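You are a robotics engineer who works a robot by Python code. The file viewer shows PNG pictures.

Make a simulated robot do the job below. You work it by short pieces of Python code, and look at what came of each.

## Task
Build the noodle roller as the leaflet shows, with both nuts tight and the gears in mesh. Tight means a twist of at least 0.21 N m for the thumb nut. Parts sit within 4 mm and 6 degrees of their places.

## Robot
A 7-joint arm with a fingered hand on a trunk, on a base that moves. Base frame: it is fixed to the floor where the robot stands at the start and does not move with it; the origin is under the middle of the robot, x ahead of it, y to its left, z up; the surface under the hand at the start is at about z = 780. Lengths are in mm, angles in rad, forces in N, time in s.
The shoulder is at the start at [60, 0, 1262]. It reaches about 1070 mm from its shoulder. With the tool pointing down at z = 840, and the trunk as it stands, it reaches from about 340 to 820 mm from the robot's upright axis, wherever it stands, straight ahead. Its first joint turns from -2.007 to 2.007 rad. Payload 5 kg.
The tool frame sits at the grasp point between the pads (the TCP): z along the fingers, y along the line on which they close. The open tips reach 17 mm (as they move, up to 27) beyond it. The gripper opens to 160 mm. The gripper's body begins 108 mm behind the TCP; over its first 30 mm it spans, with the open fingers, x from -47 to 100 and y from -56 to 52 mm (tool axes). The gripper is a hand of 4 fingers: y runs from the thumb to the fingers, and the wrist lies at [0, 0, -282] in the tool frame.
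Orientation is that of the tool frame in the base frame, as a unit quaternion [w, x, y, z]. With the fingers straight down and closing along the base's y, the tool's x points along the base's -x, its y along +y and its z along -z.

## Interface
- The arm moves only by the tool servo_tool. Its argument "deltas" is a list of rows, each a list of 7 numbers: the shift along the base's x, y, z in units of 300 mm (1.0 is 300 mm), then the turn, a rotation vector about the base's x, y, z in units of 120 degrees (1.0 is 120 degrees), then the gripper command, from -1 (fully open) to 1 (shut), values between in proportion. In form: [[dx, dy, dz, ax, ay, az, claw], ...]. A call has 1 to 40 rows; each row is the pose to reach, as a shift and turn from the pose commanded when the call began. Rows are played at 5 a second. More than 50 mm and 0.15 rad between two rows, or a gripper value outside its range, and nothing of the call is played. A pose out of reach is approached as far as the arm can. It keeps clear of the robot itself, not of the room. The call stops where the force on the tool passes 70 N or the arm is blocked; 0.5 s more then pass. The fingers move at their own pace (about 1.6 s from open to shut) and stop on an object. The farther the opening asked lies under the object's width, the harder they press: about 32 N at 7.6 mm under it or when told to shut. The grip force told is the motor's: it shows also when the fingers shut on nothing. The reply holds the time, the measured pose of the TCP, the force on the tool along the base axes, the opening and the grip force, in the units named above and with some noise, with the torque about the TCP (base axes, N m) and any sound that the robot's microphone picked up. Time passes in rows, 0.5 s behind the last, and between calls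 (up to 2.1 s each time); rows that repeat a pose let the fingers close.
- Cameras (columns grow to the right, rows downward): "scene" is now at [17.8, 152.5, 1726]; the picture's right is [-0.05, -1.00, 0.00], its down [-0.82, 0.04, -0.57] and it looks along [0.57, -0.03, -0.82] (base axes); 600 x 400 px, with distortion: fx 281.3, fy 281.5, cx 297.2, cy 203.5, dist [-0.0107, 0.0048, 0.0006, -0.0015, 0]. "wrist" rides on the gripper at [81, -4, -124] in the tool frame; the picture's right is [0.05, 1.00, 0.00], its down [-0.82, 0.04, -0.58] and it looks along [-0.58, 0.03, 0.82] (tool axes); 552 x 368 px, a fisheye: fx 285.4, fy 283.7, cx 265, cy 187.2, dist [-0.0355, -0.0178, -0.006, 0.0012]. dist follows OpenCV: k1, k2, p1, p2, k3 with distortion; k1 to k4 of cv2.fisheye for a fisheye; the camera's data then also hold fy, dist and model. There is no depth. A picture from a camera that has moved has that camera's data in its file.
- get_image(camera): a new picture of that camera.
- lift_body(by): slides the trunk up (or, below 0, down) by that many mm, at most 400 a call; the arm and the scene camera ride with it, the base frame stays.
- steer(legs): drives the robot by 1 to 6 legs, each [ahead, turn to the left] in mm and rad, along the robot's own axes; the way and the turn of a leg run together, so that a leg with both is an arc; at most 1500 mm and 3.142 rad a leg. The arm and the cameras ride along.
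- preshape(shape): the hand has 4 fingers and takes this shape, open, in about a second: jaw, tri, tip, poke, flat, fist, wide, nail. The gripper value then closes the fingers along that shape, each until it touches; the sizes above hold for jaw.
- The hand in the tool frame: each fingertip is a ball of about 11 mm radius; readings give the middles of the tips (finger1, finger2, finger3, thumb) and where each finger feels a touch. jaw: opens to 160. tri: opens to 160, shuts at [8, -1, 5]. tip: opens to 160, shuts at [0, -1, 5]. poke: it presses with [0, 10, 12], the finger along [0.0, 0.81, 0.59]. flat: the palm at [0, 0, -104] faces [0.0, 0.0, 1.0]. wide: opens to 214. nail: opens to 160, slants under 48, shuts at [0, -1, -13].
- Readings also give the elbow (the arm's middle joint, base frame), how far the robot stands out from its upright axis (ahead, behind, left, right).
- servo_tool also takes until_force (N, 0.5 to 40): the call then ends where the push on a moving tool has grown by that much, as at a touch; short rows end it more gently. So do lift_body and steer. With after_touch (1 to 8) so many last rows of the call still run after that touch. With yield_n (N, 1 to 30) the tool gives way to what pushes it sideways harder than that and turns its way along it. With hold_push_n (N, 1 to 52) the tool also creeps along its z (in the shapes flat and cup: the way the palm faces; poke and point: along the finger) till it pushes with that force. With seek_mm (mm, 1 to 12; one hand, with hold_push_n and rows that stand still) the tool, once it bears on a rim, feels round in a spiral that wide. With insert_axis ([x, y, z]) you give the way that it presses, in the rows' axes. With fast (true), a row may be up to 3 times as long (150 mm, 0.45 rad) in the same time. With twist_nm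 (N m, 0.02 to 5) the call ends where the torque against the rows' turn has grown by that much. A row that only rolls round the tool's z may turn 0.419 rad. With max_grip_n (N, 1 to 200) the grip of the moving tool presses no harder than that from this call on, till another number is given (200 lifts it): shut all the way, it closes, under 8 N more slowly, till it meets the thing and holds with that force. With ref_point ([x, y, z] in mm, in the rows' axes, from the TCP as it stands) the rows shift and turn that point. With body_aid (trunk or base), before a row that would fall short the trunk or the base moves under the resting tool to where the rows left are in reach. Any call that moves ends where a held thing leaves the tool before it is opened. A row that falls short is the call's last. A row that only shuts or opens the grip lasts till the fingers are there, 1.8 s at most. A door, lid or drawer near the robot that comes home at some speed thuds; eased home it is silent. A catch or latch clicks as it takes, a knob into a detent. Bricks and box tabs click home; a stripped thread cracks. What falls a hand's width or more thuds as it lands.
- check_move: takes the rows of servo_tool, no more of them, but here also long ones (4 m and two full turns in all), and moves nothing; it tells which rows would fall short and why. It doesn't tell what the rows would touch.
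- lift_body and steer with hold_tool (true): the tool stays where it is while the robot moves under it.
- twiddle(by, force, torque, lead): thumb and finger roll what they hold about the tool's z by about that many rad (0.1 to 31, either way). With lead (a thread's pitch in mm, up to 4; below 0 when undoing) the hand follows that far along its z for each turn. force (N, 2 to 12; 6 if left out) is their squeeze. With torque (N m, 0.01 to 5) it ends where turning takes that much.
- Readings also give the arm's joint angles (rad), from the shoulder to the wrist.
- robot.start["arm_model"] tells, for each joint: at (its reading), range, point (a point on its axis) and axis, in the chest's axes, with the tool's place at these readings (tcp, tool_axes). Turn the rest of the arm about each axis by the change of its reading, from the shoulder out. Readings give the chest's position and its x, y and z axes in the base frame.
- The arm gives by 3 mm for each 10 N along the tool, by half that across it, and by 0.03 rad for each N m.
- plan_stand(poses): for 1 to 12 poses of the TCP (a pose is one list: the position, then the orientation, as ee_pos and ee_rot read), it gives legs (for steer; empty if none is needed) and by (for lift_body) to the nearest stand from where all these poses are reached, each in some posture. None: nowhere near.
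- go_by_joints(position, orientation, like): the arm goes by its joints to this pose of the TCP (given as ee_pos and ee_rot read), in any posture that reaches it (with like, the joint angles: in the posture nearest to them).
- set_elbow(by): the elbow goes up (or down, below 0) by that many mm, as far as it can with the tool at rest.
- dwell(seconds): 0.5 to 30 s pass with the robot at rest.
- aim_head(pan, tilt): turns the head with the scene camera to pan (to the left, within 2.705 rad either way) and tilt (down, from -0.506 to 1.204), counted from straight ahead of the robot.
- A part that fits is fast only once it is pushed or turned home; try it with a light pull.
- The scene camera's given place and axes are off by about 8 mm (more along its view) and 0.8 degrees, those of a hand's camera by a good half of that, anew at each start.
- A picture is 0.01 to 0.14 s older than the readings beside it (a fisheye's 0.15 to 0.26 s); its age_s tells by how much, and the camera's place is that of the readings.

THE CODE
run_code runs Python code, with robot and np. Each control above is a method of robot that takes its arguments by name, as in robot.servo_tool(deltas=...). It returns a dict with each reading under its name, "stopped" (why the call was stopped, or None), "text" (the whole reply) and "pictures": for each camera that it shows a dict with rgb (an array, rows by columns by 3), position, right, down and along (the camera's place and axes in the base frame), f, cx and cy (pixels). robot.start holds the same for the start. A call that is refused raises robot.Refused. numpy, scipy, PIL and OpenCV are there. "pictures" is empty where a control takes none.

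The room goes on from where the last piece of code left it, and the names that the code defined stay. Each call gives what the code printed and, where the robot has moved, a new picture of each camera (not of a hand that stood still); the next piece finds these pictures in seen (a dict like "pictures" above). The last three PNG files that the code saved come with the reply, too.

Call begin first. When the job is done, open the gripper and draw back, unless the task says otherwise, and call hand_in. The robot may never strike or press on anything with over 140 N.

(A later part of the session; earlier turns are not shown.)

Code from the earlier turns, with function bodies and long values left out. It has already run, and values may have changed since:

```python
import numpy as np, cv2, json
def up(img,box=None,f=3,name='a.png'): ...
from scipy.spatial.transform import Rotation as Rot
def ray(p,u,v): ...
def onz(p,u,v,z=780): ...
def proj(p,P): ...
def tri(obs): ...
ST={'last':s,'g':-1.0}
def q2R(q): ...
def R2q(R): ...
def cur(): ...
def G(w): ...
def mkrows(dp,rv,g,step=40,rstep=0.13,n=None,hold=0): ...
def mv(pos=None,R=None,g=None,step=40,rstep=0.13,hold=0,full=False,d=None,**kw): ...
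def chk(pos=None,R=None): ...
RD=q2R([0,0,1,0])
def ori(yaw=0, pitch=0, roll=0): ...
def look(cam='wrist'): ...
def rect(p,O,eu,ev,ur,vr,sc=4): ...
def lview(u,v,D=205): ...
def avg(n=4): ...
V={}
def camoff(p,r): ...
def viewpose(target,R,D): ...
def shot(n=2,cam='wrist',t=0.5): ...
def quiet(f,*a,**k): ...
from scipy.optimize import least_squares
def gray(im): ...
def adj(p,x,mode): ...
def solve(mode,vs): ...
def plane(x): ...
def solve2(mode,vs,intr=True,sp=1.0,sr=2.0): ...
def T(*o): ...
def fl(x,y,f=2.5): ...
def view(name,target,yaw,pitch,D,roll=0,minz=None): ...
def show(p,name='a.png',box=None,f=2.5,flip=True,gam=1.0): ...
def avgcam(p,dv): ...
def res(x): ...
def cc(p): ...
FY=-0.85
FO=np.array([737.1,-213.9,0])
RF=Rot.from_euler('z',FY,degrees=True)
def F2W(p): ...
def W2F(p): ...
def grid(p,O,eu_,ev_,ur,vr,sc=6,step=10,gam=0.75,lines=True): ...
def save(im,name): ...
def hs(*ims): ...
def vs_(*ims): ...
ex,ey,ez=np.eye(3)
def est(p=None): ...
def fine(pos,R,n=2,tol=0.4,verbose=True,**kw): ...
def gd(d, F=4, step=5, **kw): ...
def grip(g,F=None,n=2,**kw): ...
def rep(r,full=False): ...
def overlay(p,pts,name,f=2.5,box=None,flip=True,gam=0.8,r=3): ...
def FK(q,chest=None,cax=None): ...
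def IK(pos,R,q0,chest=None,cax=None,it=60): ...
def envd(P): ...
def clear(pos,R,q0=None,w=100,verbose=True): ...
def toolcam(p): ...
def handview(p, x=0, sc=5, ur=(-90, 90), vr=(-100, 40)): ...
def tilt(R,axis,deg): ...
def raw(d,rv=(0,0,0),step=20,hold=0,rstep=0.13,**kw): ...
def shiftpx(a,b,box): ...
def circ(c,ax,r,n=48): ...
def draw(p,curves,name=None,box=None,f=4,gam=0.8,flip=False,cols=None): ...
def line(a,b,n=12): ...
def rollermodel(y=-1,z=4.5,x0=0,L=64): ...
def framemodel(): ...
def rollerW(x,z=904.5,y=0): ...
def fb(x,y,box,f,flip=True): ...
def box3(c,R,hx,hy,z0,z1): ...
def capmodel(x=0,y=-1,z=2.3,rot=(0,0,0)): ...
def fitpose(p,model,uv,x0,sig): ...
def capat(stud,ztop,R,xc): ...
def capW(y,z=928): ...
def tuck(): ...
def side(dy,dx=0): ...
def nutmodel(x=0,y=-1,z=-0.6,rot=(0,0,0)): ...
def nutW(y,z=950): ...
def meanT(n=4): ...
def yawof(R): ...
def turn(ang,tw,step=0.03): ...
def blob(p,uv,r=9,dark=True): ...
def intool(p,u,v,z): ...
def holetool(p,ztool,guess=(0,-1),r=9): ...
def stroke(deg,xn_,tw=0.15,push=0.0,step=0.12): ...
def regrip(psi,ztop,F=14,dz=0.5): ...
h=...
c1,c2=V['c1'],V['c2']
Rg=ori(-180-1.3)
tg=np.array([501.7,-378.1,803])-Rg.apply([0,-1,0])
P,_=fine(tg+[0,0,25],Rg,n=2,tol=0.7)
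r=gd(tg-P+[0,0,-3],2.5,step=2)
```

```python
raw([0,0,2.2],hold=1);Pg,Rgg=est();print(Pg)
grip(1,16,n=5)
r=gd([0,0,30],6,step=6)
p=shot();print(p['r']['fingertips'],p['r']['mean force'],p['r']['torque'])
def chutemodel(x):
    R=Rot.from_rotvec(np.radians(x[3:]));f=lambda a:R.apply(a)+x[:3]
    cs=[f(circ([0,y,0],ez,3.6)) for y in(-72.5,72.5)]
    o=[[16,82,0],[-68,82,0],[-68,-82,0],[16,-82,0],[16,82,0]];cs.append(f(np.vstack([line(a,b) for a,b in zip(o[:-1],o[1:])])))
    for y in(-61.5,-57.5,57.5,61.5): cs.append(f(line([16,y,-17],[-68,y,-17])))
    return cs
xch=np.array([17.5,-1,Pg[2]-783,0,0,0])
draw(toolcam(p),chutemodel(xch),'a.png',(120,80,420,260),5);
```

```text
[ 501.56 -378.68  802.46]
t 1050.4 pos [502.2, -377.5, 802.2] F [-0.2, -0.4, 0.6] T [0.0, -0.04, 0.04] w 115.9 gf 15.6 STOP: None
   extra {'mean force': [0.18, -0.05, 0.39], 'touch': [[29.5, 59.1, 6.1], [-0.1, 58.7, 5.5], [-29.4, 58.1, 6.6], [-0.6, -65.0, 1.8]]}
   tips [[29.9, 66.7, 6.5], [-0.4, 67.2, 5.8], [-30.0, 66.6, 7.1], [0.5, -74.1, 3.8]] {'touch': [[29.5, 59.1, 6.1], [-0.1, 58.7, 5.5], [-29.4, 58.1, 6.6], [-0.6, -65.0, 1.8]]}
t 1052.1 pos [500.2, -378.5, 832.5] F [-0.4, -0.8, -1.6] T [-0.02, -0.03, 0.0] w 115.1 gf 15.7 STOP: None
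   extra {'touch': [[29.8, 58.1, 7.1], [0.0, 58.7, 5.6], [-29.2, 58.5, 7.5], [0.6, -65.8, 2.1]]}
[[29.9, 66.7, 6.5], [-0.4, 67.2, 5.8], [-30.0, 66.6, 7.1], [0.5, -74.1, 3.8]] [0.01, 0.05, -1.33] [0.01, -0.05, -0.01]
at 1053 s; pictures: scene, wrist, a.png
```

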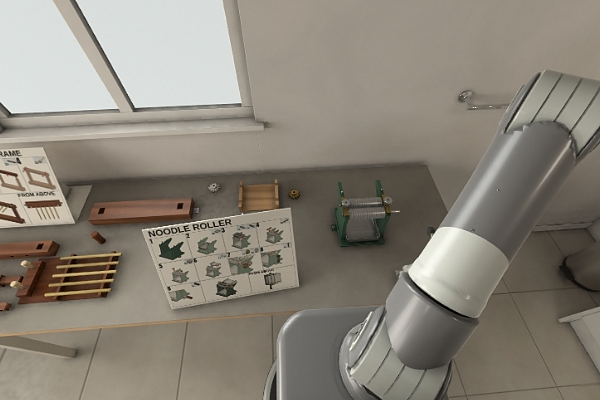

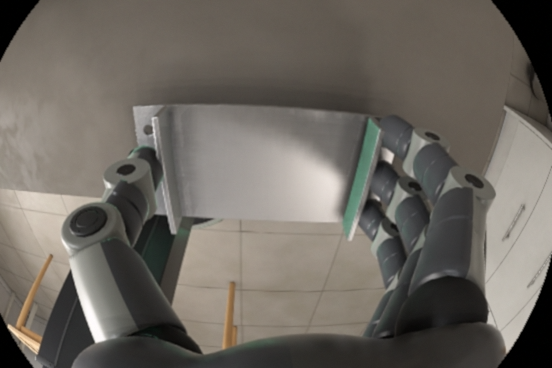

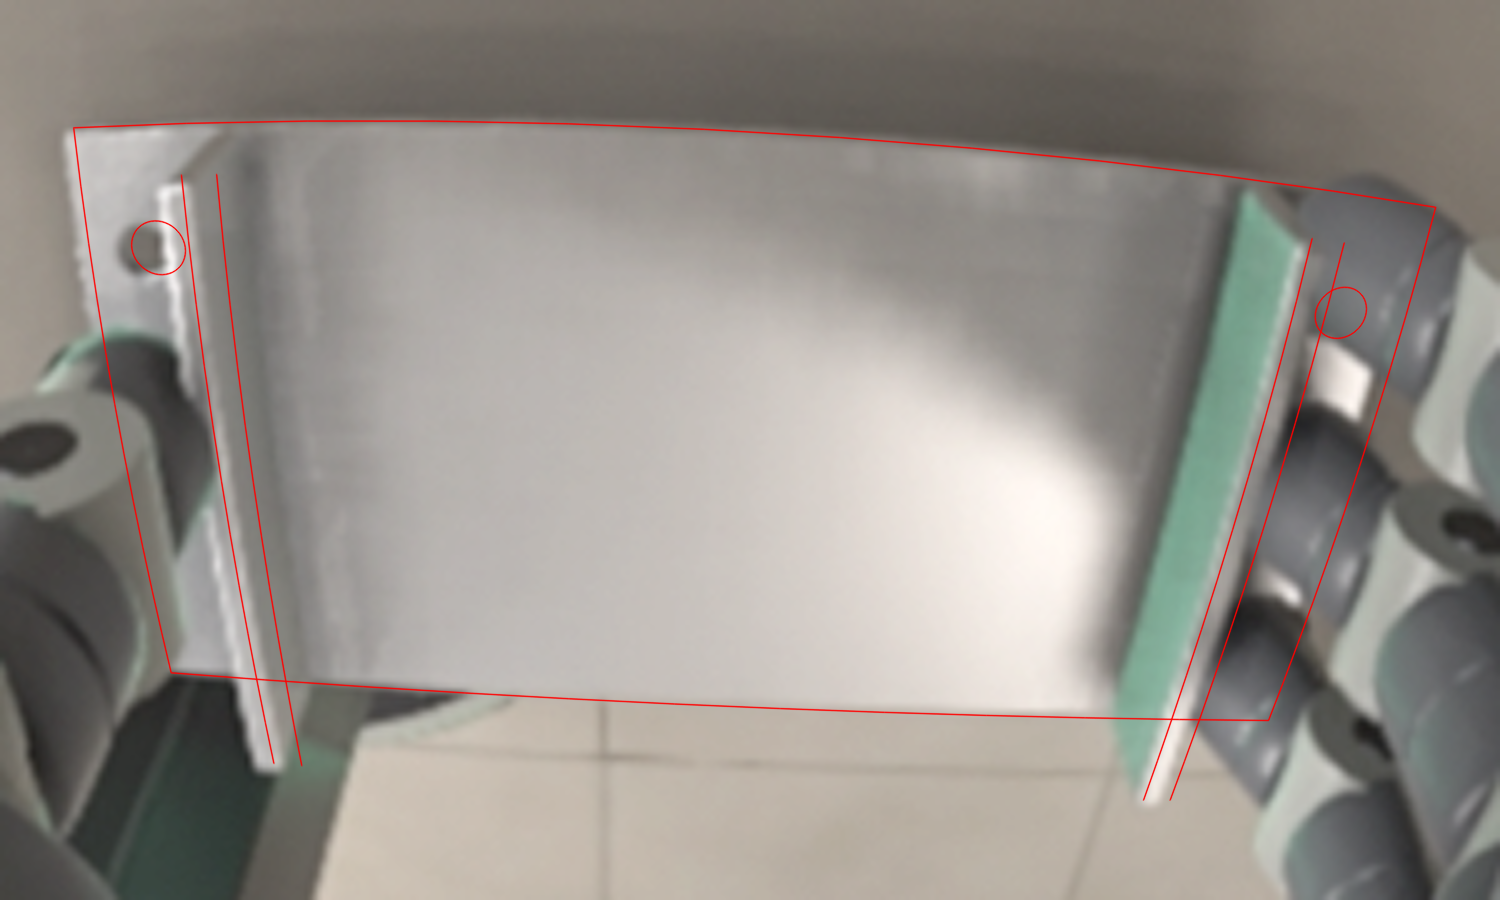

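```python
quiet(mv,[560,-380,1000],Rg,step=25)
quiet(mv,[680,-330,1050],ori(-120),step=25,rstep=0.1)
Rp=ori(FY)
PINM=F2W([61.8,0,0])
xch[1]=-3
tg=PINM-Rp.apply(xch[:3])*[1,1,0]
quiet(mv,tg+[0,0,1030],Rp,step=25,rstep=0.1)
quiet(mv,tg+[0,0,985],Rp,step=25)
P,Rn=fine(tg+[0,0,975],Rp,n=2,tol=0.7)
p=shot(3);P,Rn=est(p);print(W2F(P),p['r']['joint angles'])
draw(toolcam(p),chutemodel(xch),'a.png',(120,80,420,260),5);
draw(p,framemodel()+capW(72.5)+capW(-72.5)+nutW(72.5)+nutW(-72.5),'b.png',(120,0,420,200),5);
```

```text
at [ 816.95 -211.86  975.71] err [0.52 0.22 0.71] roterr(mrad) [ 7.53 -0.62 -5.86] F [0.45, -0.35, -1.44]
[ 79.86   3.22 975.65] [0.323, 0.752, 0.176, 1.649, -0.396, 0.88, -1.892]
at 1066 s; pictures: scene, wrist, a.png, b.png
```

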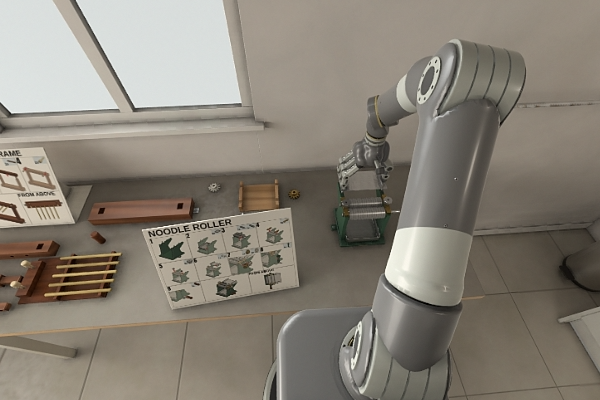

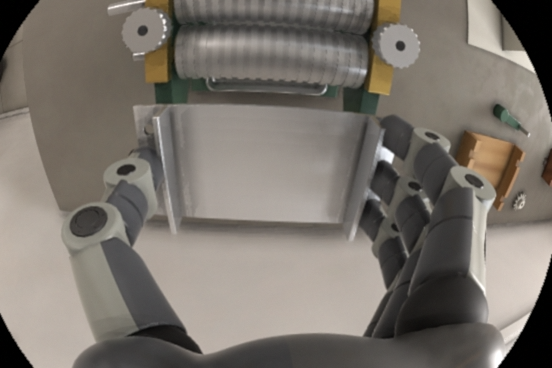

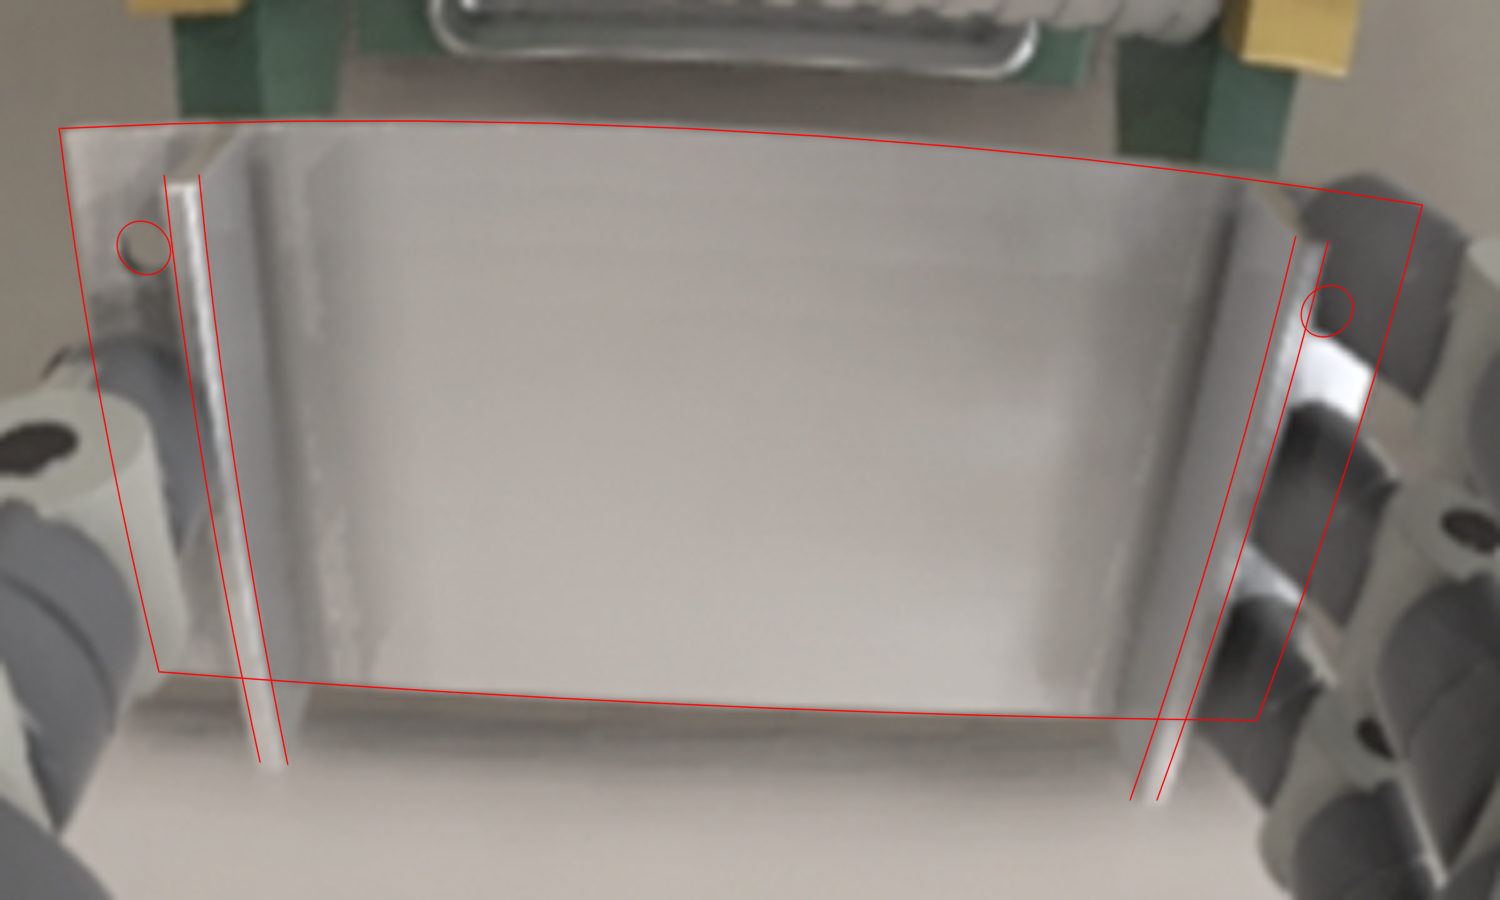

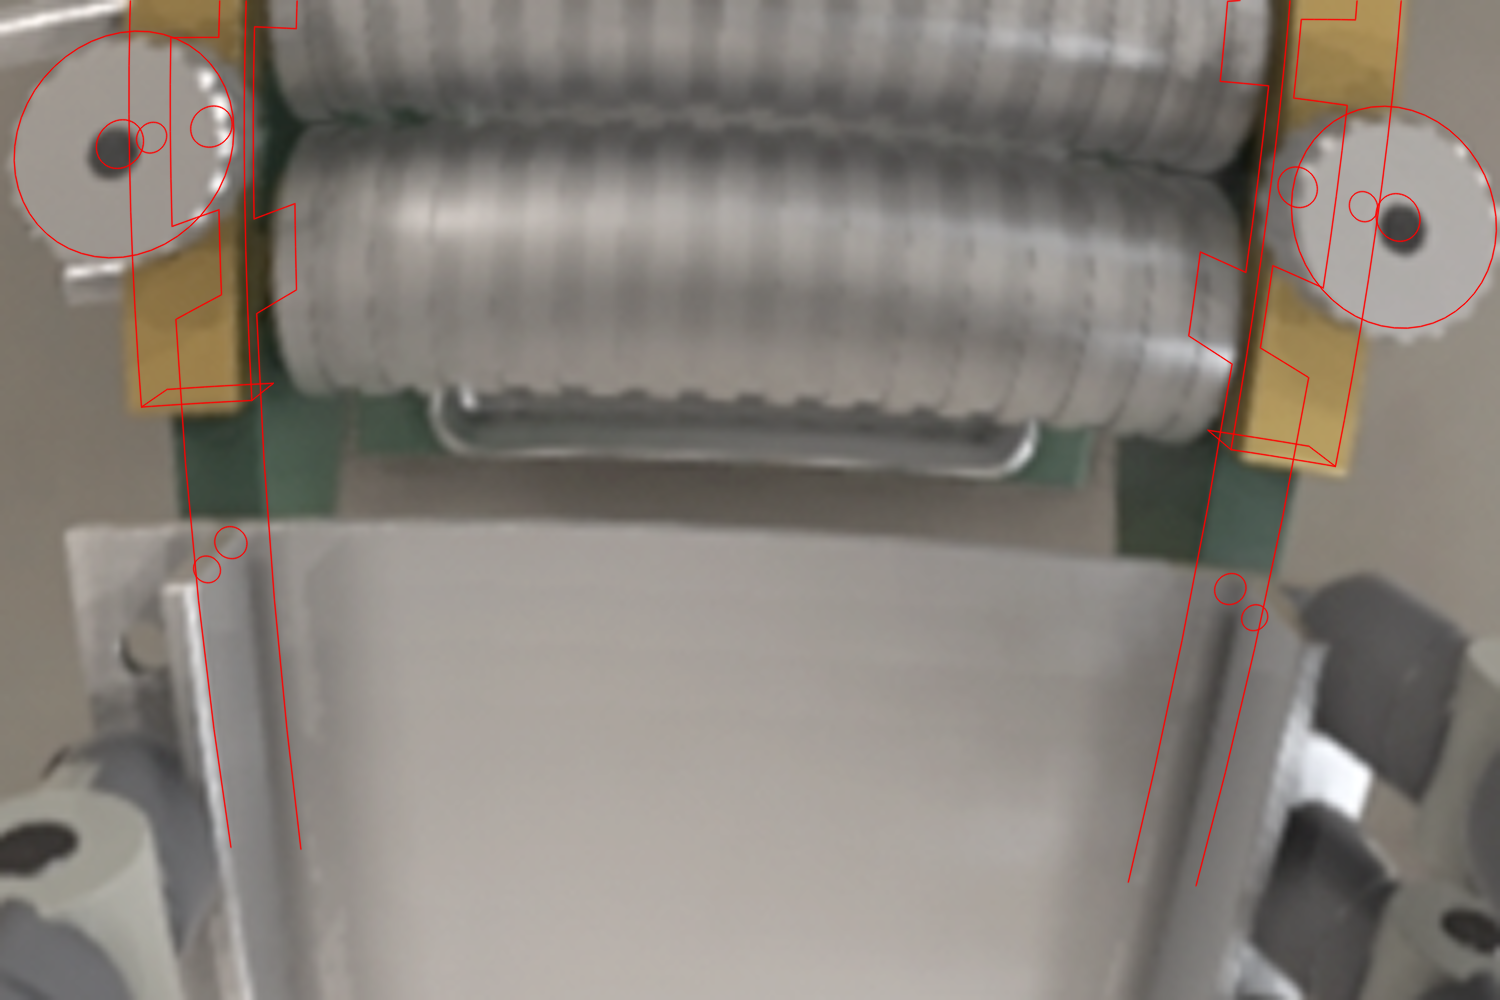

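```python
xch=np.array([17.3,-2.6,19.5,0,0,0])
def locnuts(p,r=8):
    q=cc(p);pts=np.array([F2W([0,-72.9,950]),F2W([0,72.9,950])]);uv=np.array([blob(p,u,r) for u in proj(q,pts)])
    f=lambda x:np.r_[(proj(q,FO+Rot.from_rotvec([0,0,x[3]/1000]).apply(pts-FO)+x[:3])-uv).ravel()/0.3,x[:3]/[2,2,1],x[3]/4]
    x=least_squares(f,np.zeros(4)).x;return x
print(locnuts(p))
raw([0.2,-0.4,-19],hold=1)
p=shot();P,Rn=est(p);o=locnuts(p);hm=W2F(P+Rn.apply(xch[:3]))-o[:3];print(o,'hole mid',hm,'yaw err',(Rn*Rp.inv()).as_rotvec()[2]*1000-o[3])
e=np.array([61.8,0])-hm[:2]
if np.linalg.norm(e)>0.5: raw([e[0]*.8,e[1]*.8,0],hold=1)
r=gd([0,0,-18],3,step=1)
p=shot();P,Rn=est(p);o=locnuts(p);hm=W2F(P+Rn.apply(xch[:3]))-o[:3];print(o,'hole mid',hm,'yaw err',(Rn*Rp.inv()).as_rotvec()[2]*1000-o[3],p['r']['mean force'],p['r']['torque'])
draw(toolcam(p),chutemodel(xch),'a.png',(120,80,420,260),5);
```

```text
[ 1.22 -0.07  0.72 -1.66]
[ 0.48  0.13 -0.3  -1.78] hole mid [ 60.86   0.91 937.2 ] yaw err -4.207643176218683
t 1069.5 pos [818.0, -212.2, 952.3] F [-2.4, -0.5, 0.6] T [-0.08, 0.09, -0.03] w 114.9 gf 15.3 STOP: stopped in row 6: the force on the tool changed by as much as was asked; the commanded pose now lies on the row's line, as far along as the tool got
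   extra {'touch': [[30.4, 58.2, 6.2], [0.0, 59.4, 5.6], [-29.7, 59.0, 7.2], [0.3, -64.8, 1.4]], 'stopped in row 6': "the force on the tool changed by as much as was asked; the commanded pose now lies on the row's line, as far along as the tool got"}
[ 0.87 -0.21 -0.23 -0.81] hole mid [ 62.7    0.46 932.94] yaw err -6.151261442427099 [-1.44, 0.02, 0.29] [-0.13, 0.07, -0.08]
at 1070 s; pictures: scene, wrist, a.png
```

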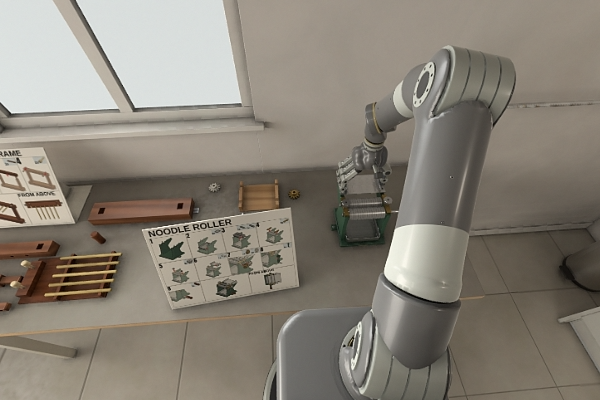

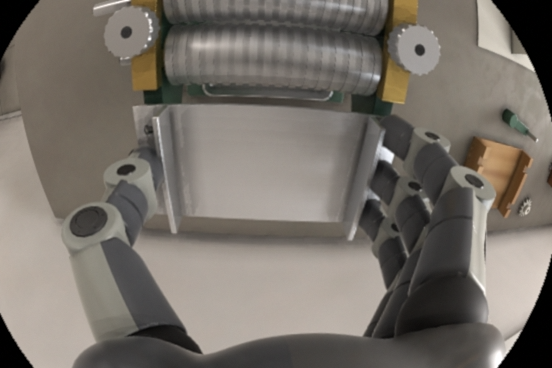

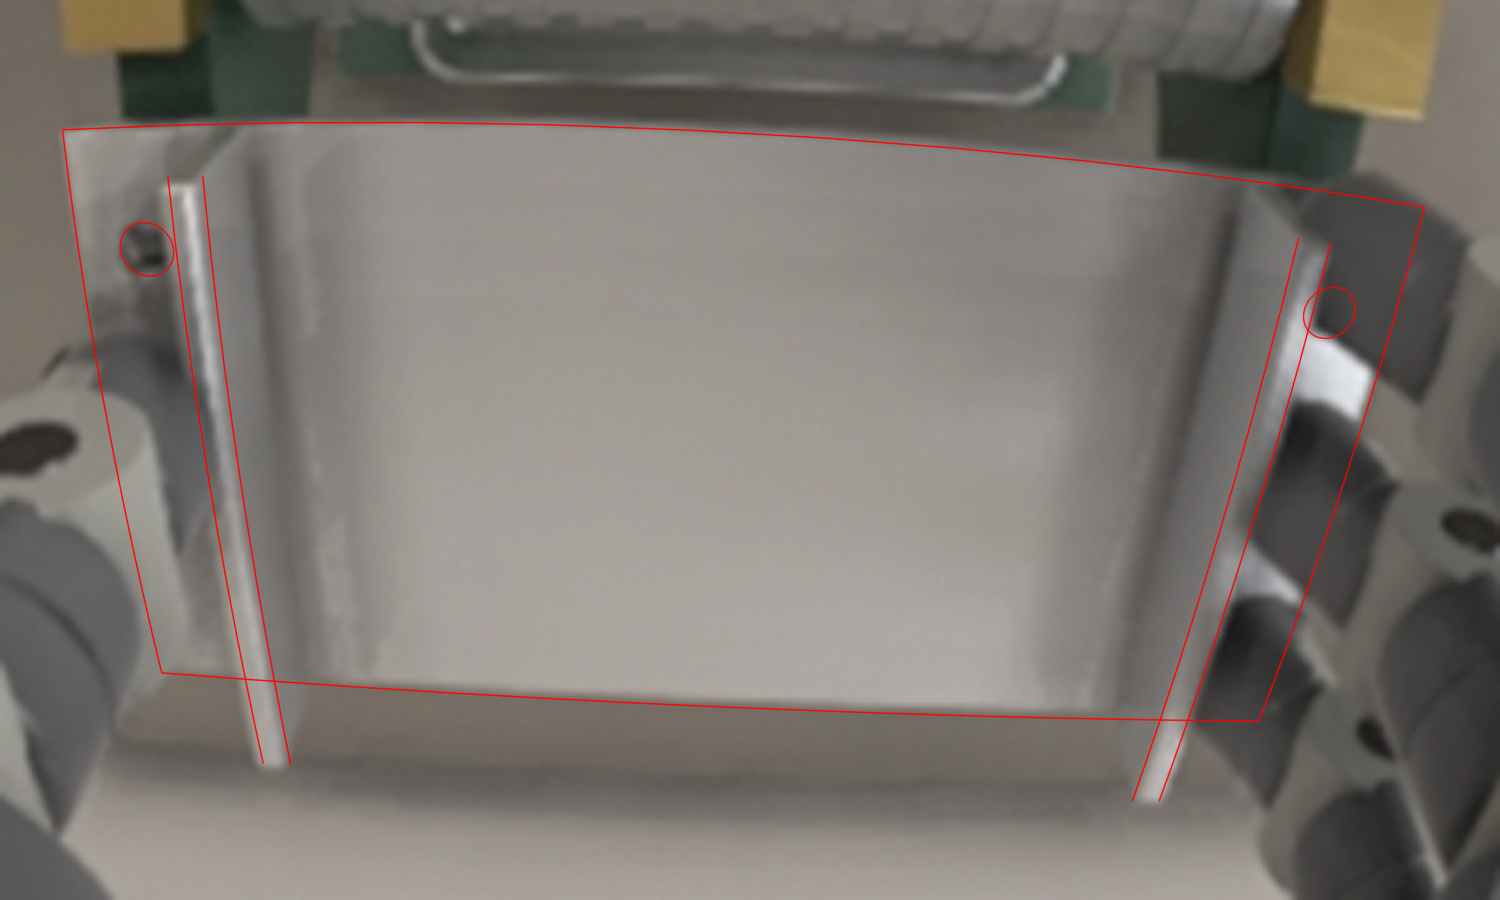

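```python
def chstate():
    p=shot();P,Rn=est(p);o=locnuts(p);hm=W2F(P+Rn.apply(xch[:3]))-o[:3];Tm,Fm=meanT(2);print('hole mid',hm,'yaw err %.1f'%((Rn*Rp.inv()).as_rotvec()[2]*1000-o[3]),'F',Fm,'T',Tm);return p,hm,Fm,Tm
raw([-1.1,-0.3,0.5],(0,0,0.003),hold=1)
r=gd([0,0,-15],3,step=1)
p,hm,Fm,Tm=chstate()
draw(toolcam(p),chutemodel(xch),'a.png',(120,80,420,260),5);
```

```text
t 1072.6 pos [816.4, -212.1, 946.9] F [0.8, -0.5, -1.7] T [-0.05, -0.02, -0.04] w 114.8 gf 15.8 STOP: stopped in row 8: the force on the tool changed by as much as was asked; the commanded pose now lies on the row's line, as far along as the tool got
   extra {'touch': [[30.0, 57.8, 5.8], [-0.4, 59.8, 5.2], [-30.4, 59.8, 7.8], [0.4, -65.0, 1.5]], 'stopped in row 8': "the force on the tool changed by as much as was asked; the commanded pose now lies on the row's line, as far along as the tool got"}
hole mid [ 60.98   0.67 927.06] yaw err -3.7 F [ 0.38  0.04 -1.49] T [ 0.   -0.01 -0.01]
at 1074 s; pictures: scene, wrist, a.png
```

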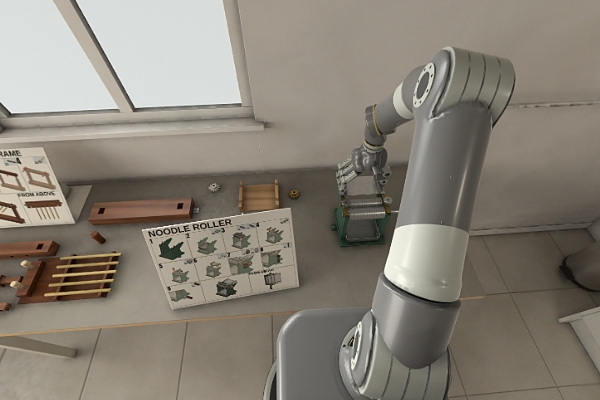

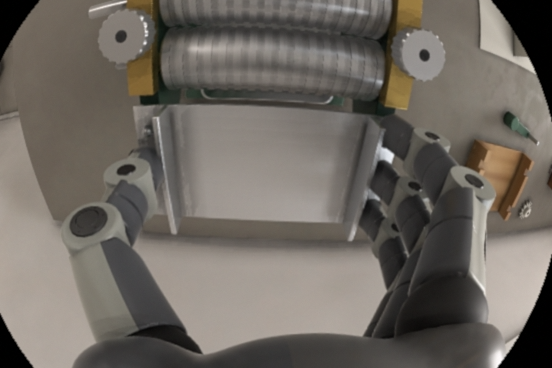

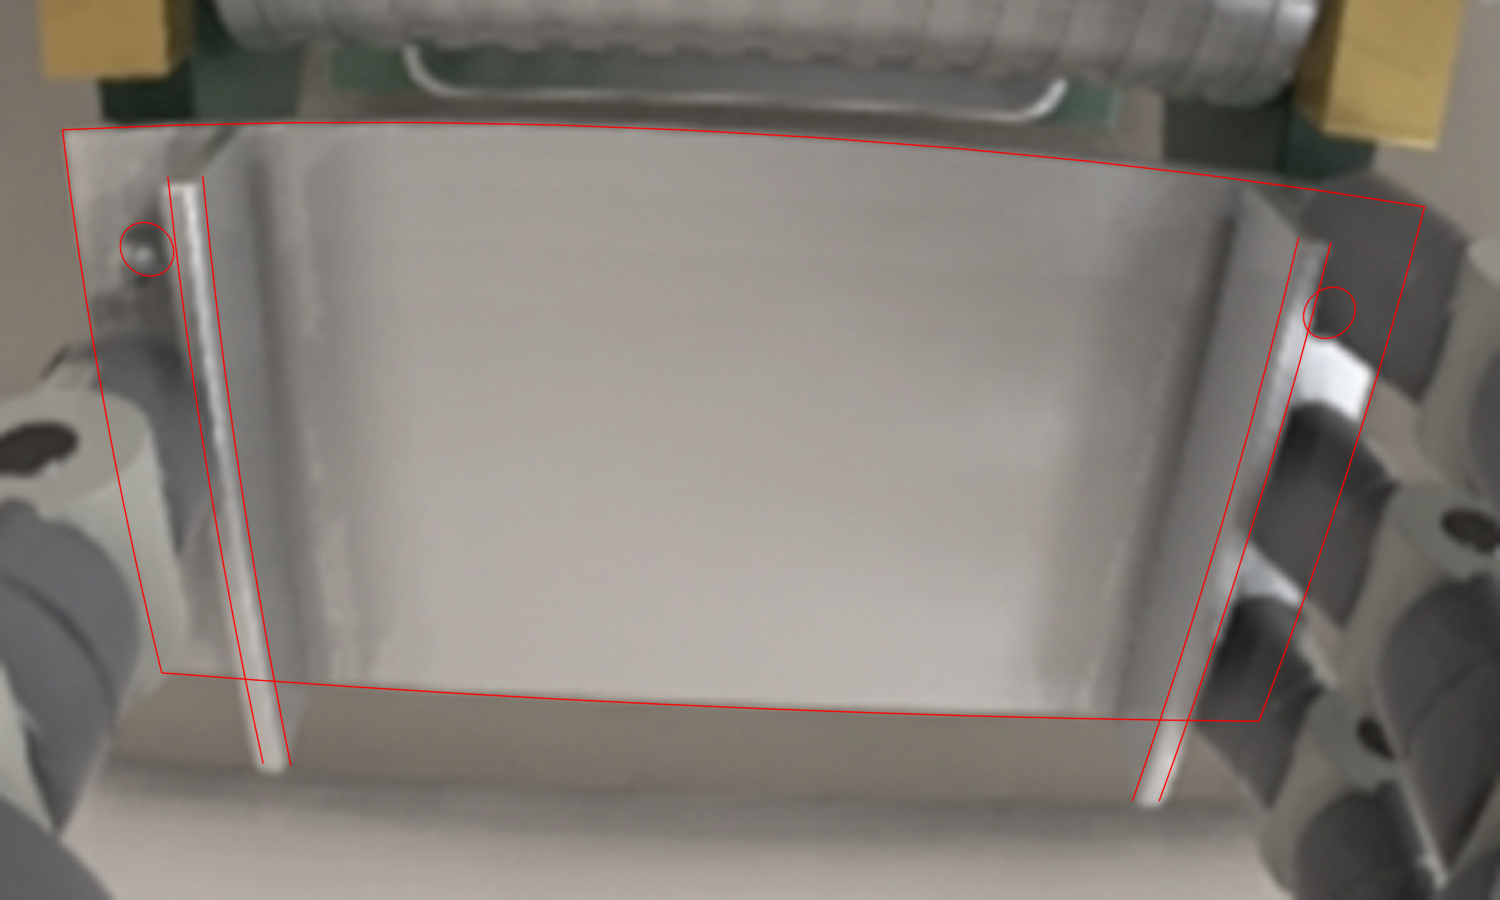

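```python
r=gd([0.2,0,-9],4,step=1)
p,hm,Fm,Tm=chstate();print(ST['last']['touch'])
```

```text
t 1076.2 pos [816.5, -212.7, 941.7] F [2.8, -0.6, 0.7] T [-0.09, -0.02, -0.05] w 114.9 gf 15.9 STOP: stopped in row 8: the force on the tool changed by as much as was asked; the commanded pose now lies on the row's line, as far along as the tool got
   extra {'touch': [[30.8, 57.8, 5.8], [0.2, 57.8, 5.3], [-30.2, 58.9, 7.4], [-0.1, -66.1, 1.9]], 'stopped in row 8': "the force on the tool changed by as much as was asked; the commanded pose now lies on the row's line, as far along as the tool got"}
hole mid [ 60.9   -0.22 922.25] yaw err -4.1 F [ 2.35 -0.04  0.09] T [-0.07  0.01 -0.03]
[[30.0, 57.5, 5.8], [-0.7, 58.4, 6.7], [-30.2, 59.1, 6.7], [0.8, -66.8, 2.2]]
at 1078 s; pictures: scene, wrist
```

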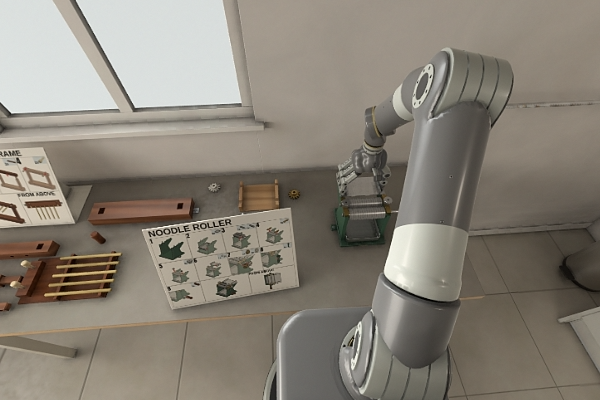

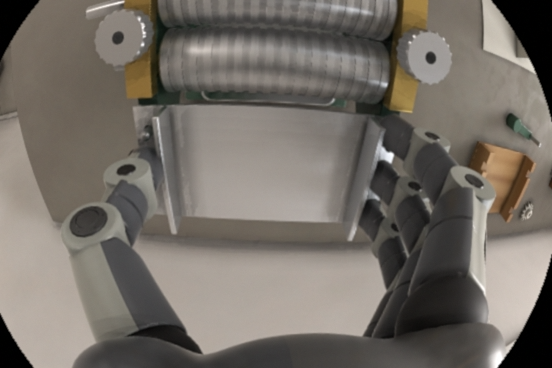

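```python
raw([0.5,0,0.3],hold=1)
grip(G(134),n=3)
r=gd([0,0,45],3,step=6)
quiet(mv,F2W([0,0,1030]),ori(FY),g=-1)
p=shot(3);V['a4']=p
def chuteW(z=921):
    cs=chutemodel(np.zeros(6));return [F2W(c_*[-1,1,-1]+[61.8,0,z]) for c_ in cs]
draw(p,chuteW()+nutW(72.9)+nutW(-72.9),'a.png',(150,70,400,270),5);
```

```text
t 1080.0 pos [816.3, -211.2, 942.8] F [0.8, -0.1, 0.4] T [0.01, 0.0, -0.03] w 133.9 gf 0.0 STOP: None
   extra {'mean force': [0.31, 0.12, -0.43]}
   tips [[29.8, 77.7, 7.1], [1.1, 76.5, 5.8], [-29.9, 76.5, 5.8], [0.1, -79.9, 3.8]] {}
t 1082.2 pos [816.5, -210.6, 988.5] F [0.0, -0.4, 0.7] T [0.0, 0.01, 0.01] w 133.9 gf 0.1 STOP: None
at 1084 s; pictures: scene, wrist, a.png
```

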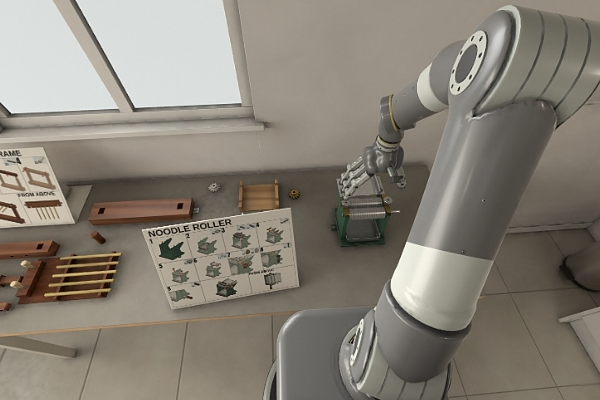

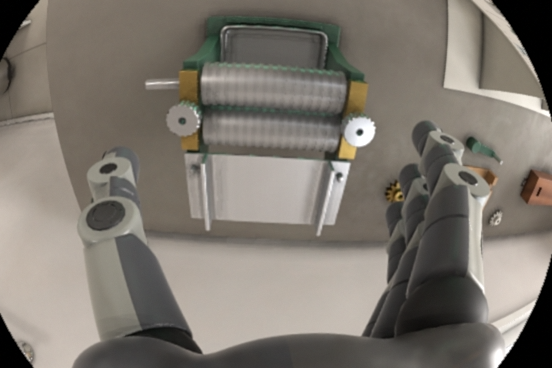

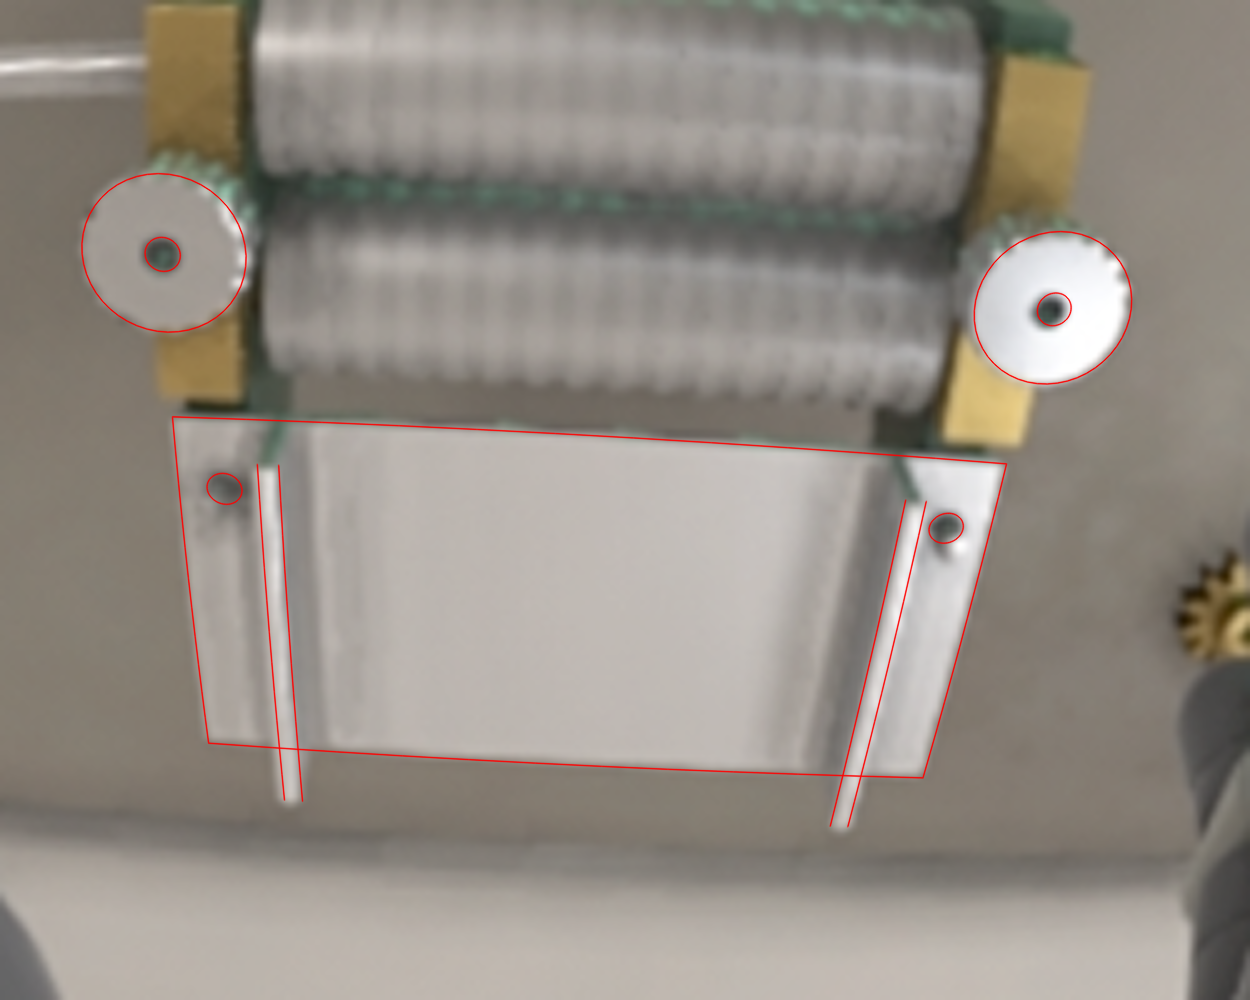

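```python
quiet(mv,[830,-40,1020],ori(0))
quiet(robot.preshape,shape='nail');ST['g']=-1
ims=[]
for w in (60,46,34,22):
    quiet(grip,G(w),n=3);p=shot(1);print(w,p['r']['grip_width'],p['r']['fingertips']);ims.append(handview(p,8,4,(-80,80),(-70,30)))
save(vs_(hs(*ims[:2]),hs(*ims[2:])),'a.png')
n1,n2=V['n1'],V['n2']
save(hs(grid(n2,[0,0,790],ex,ey,(875,945),(-15,55),9,5),grid(n2,[0,0,802],ex,ey,(875,945),(-15,55),9,5)),'b.png')
save(hs(grid(n1,[0,0,790],ex,ey,(875,945),(-15,55),9,5),grid(V['k0'],[0,0,790],ex,ey,(875,945),(-15,55),9,5)),'c.png')
```

```text
60 59.9 [[30.1, 125.3, -15.3], [-0.4, 40.1, -3.5], [-30.4, 124.1, -14.8], [-0.4, -42.8, -4.2]]
46 48.0 [[29.9, 125.3, -15.0], [0.5, 32.9, -11.7], [-30.3, 125.3, -15.8], [-0.2, -34.4, -14.3]]
34 33.5 [[29.7, 122.8, -15.1], [0.1, 27.4, -12.2], [-30.3, 125.3, -15.8], [-0.3, -29.4, -13.3]]
22 22.3 [[30.2, 125.1, -15.0], [-0.1, 22.0, -12.0], [-29.6, 118.8, -10.2], [0.6, -24.8, -14.1]]
at 1096 s; pictures: scene, wrist, a.png, b.png, c.png
```

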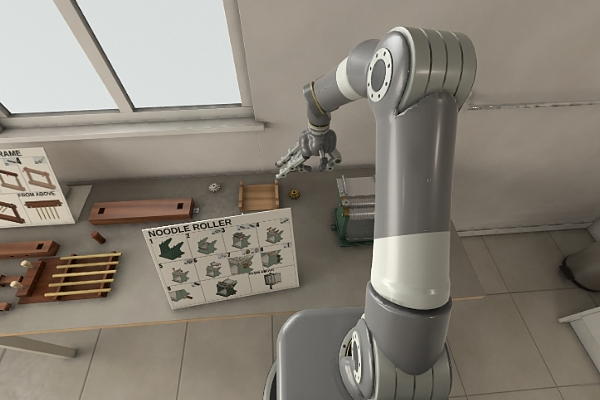

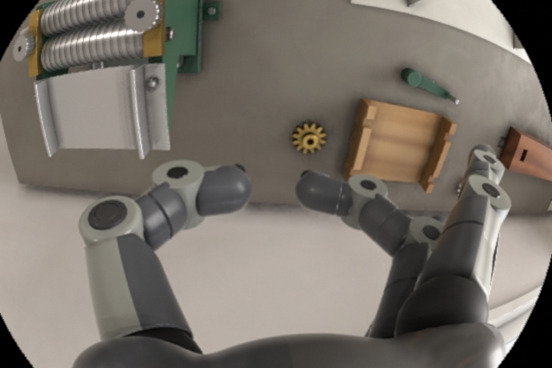

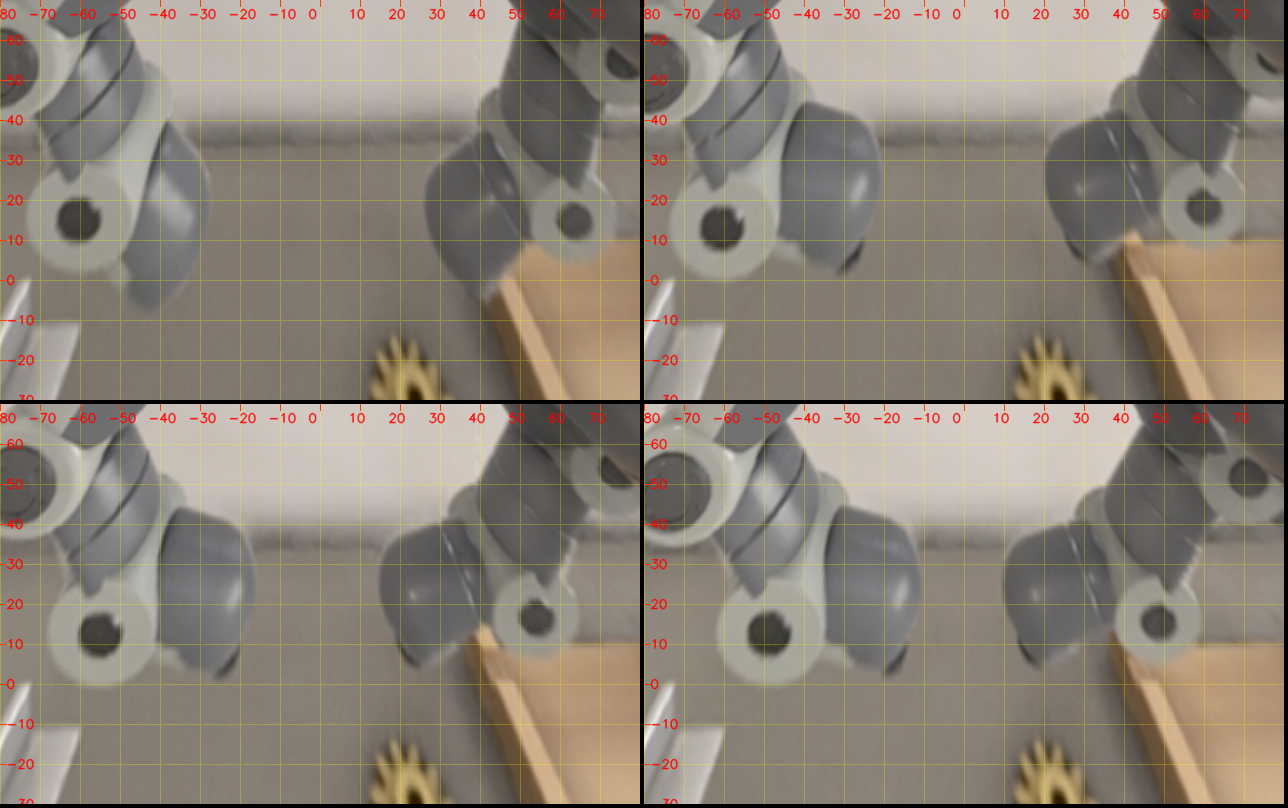

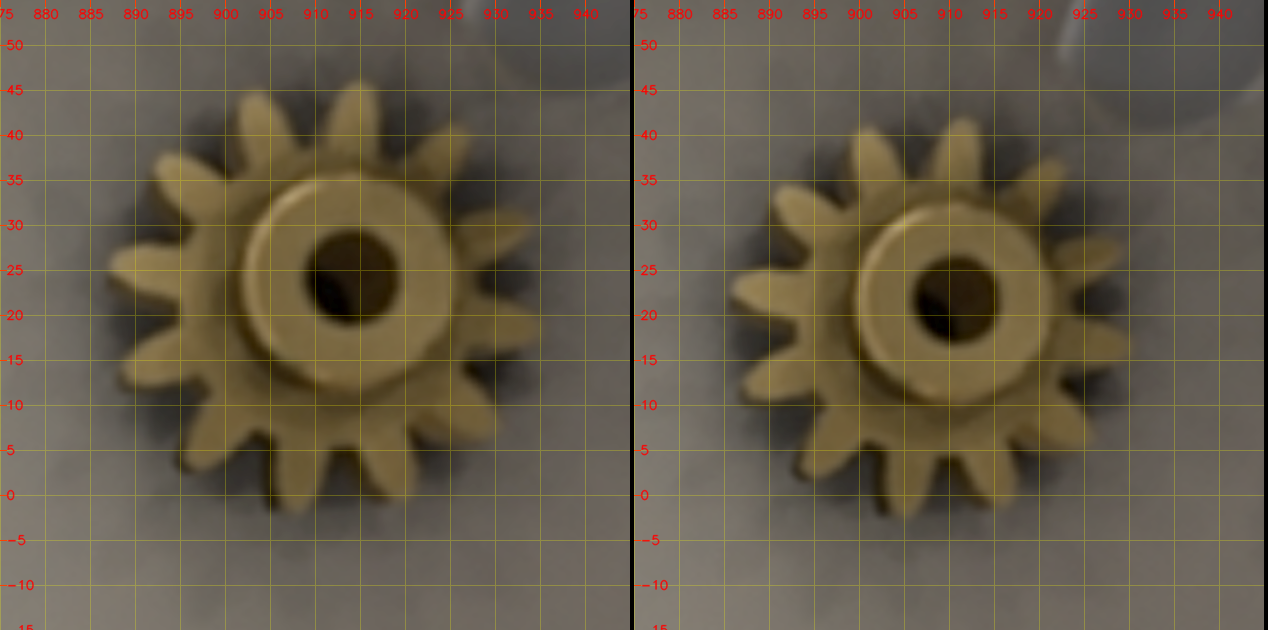

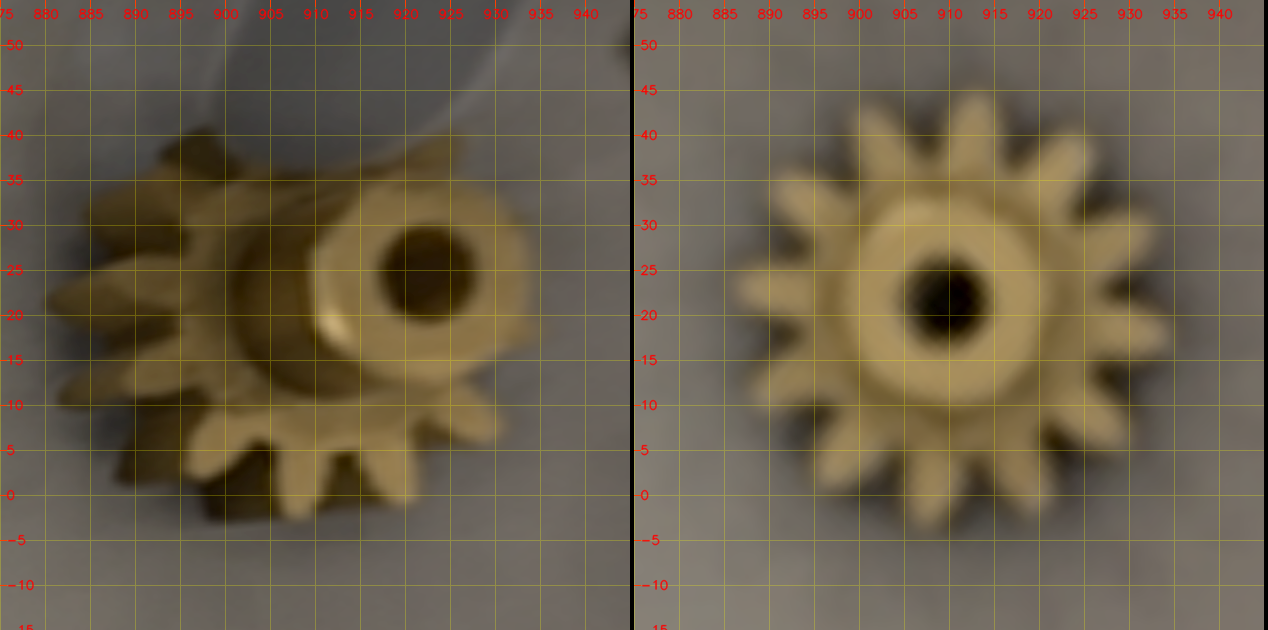

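```python
RI=RF*Rot.from_euler('x',90,degrees=True)*RD;print(RI.as_matrix())
tI=F2W([-21,-110,904.5])
print(robot.plan_stand(poses=[list(map(float,F2W([x,y,904.5])))+R2q(RI) for x,y in[(-21,-85),(21,-85),(-21,-190),(21,-190)]])['text'])
for bx,by,bz in [(183,-76,1262),(200,-250,1262),(200,-250,1150),(170,-350,1150),(170,-350,1262)]:
    for q0 in ([0.9,1.2,0.3,1.2,-1.0,1.5,-1.5],[1.0,1.2,0.8,1.2,1.5,-1.5,1.0]):
        q,e,pts=IK(tI,RI,q0,np.array([bx,by,bz]),np.eye(3),150);print((bx,by,bz),'e %.1f'%e,q,'elbow',pts[3])
r=robot.aim_head(pan=-0.7,tilt=1.1);p=look('scene');show(p,'a.png',flip=False,f=2);Sx=p
```

```text
[[-1.    0.    0.01]
 [ 0.01  0.    1.  ]
 [ 0.    1.   -0.  ]]
legs: [[0.0, -0.321], [237.2, 0.0], [0.0, 0.321]]
by: -200.0
(183, -76, 1262) e 132.8 [ 1.1   2.    1.32  0.44 -1.56  2.84 -2.98] elbow [ 436.28 -368.48 1093.9 ]
(183, -76, 1262) e 234.8 [ 0.86  2.04  2.55  0.05  2.84 -2.84  2.87] elbow [ 494.83 -334.71 1117.72]
(200, -250, 1262) e 0.2 [ 1.28  1.82  0.96  1.27 -0.58  1.79 -2.78] elbow [ 396.3  -594.64 1144.45]
(200, -250, 1262) e 1299.9 [ 1.93 -0.29  2.55  0.05  2.84 -2.84 -2.91] elbow [ 331.75 -123.74 1622.8 ]
(200, -250, 1150) e 0.0 [ 1.36  1.62  1.02  1.5  -0.44  1.71 -2.65] elbow [ 374.02 -619.75 1111.61]
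(200, -250, 1150) e 924.0 [ 1.93  2.69 -2.55  2.23 -2.84  2.84 -2.92] elbow [ 189.77 -438.43  817.29]
(170, -350, 1150) e 0.0 [ 1.27  1.67  1.08  1.61 -0.34  1.42 -2.5 ] elbow [ 377.   -705.24 1091.91]
(170, -350, 1150) e 140.9 [ 0.24  2.69 -2.55  1.64 -2.79  2.84 -2.5 ] elbow [ 423.81 -403.6   817.29]
(170, -350, 1262) e 0.2 [ 1.21  1.88  1.03  1.39 -0.5   1.52 -2.61] elbow [ 390.13 -676.79 1125.13]
(170, -350, 1262) e 1304.4 [ 1.93 -0.29  2.55  0.05  2.84 -2.84 -2.81] elbow [ 301.75 -223.74 1622.8 ]
at 1097 s; pictures: scene, wrist, a.png
```

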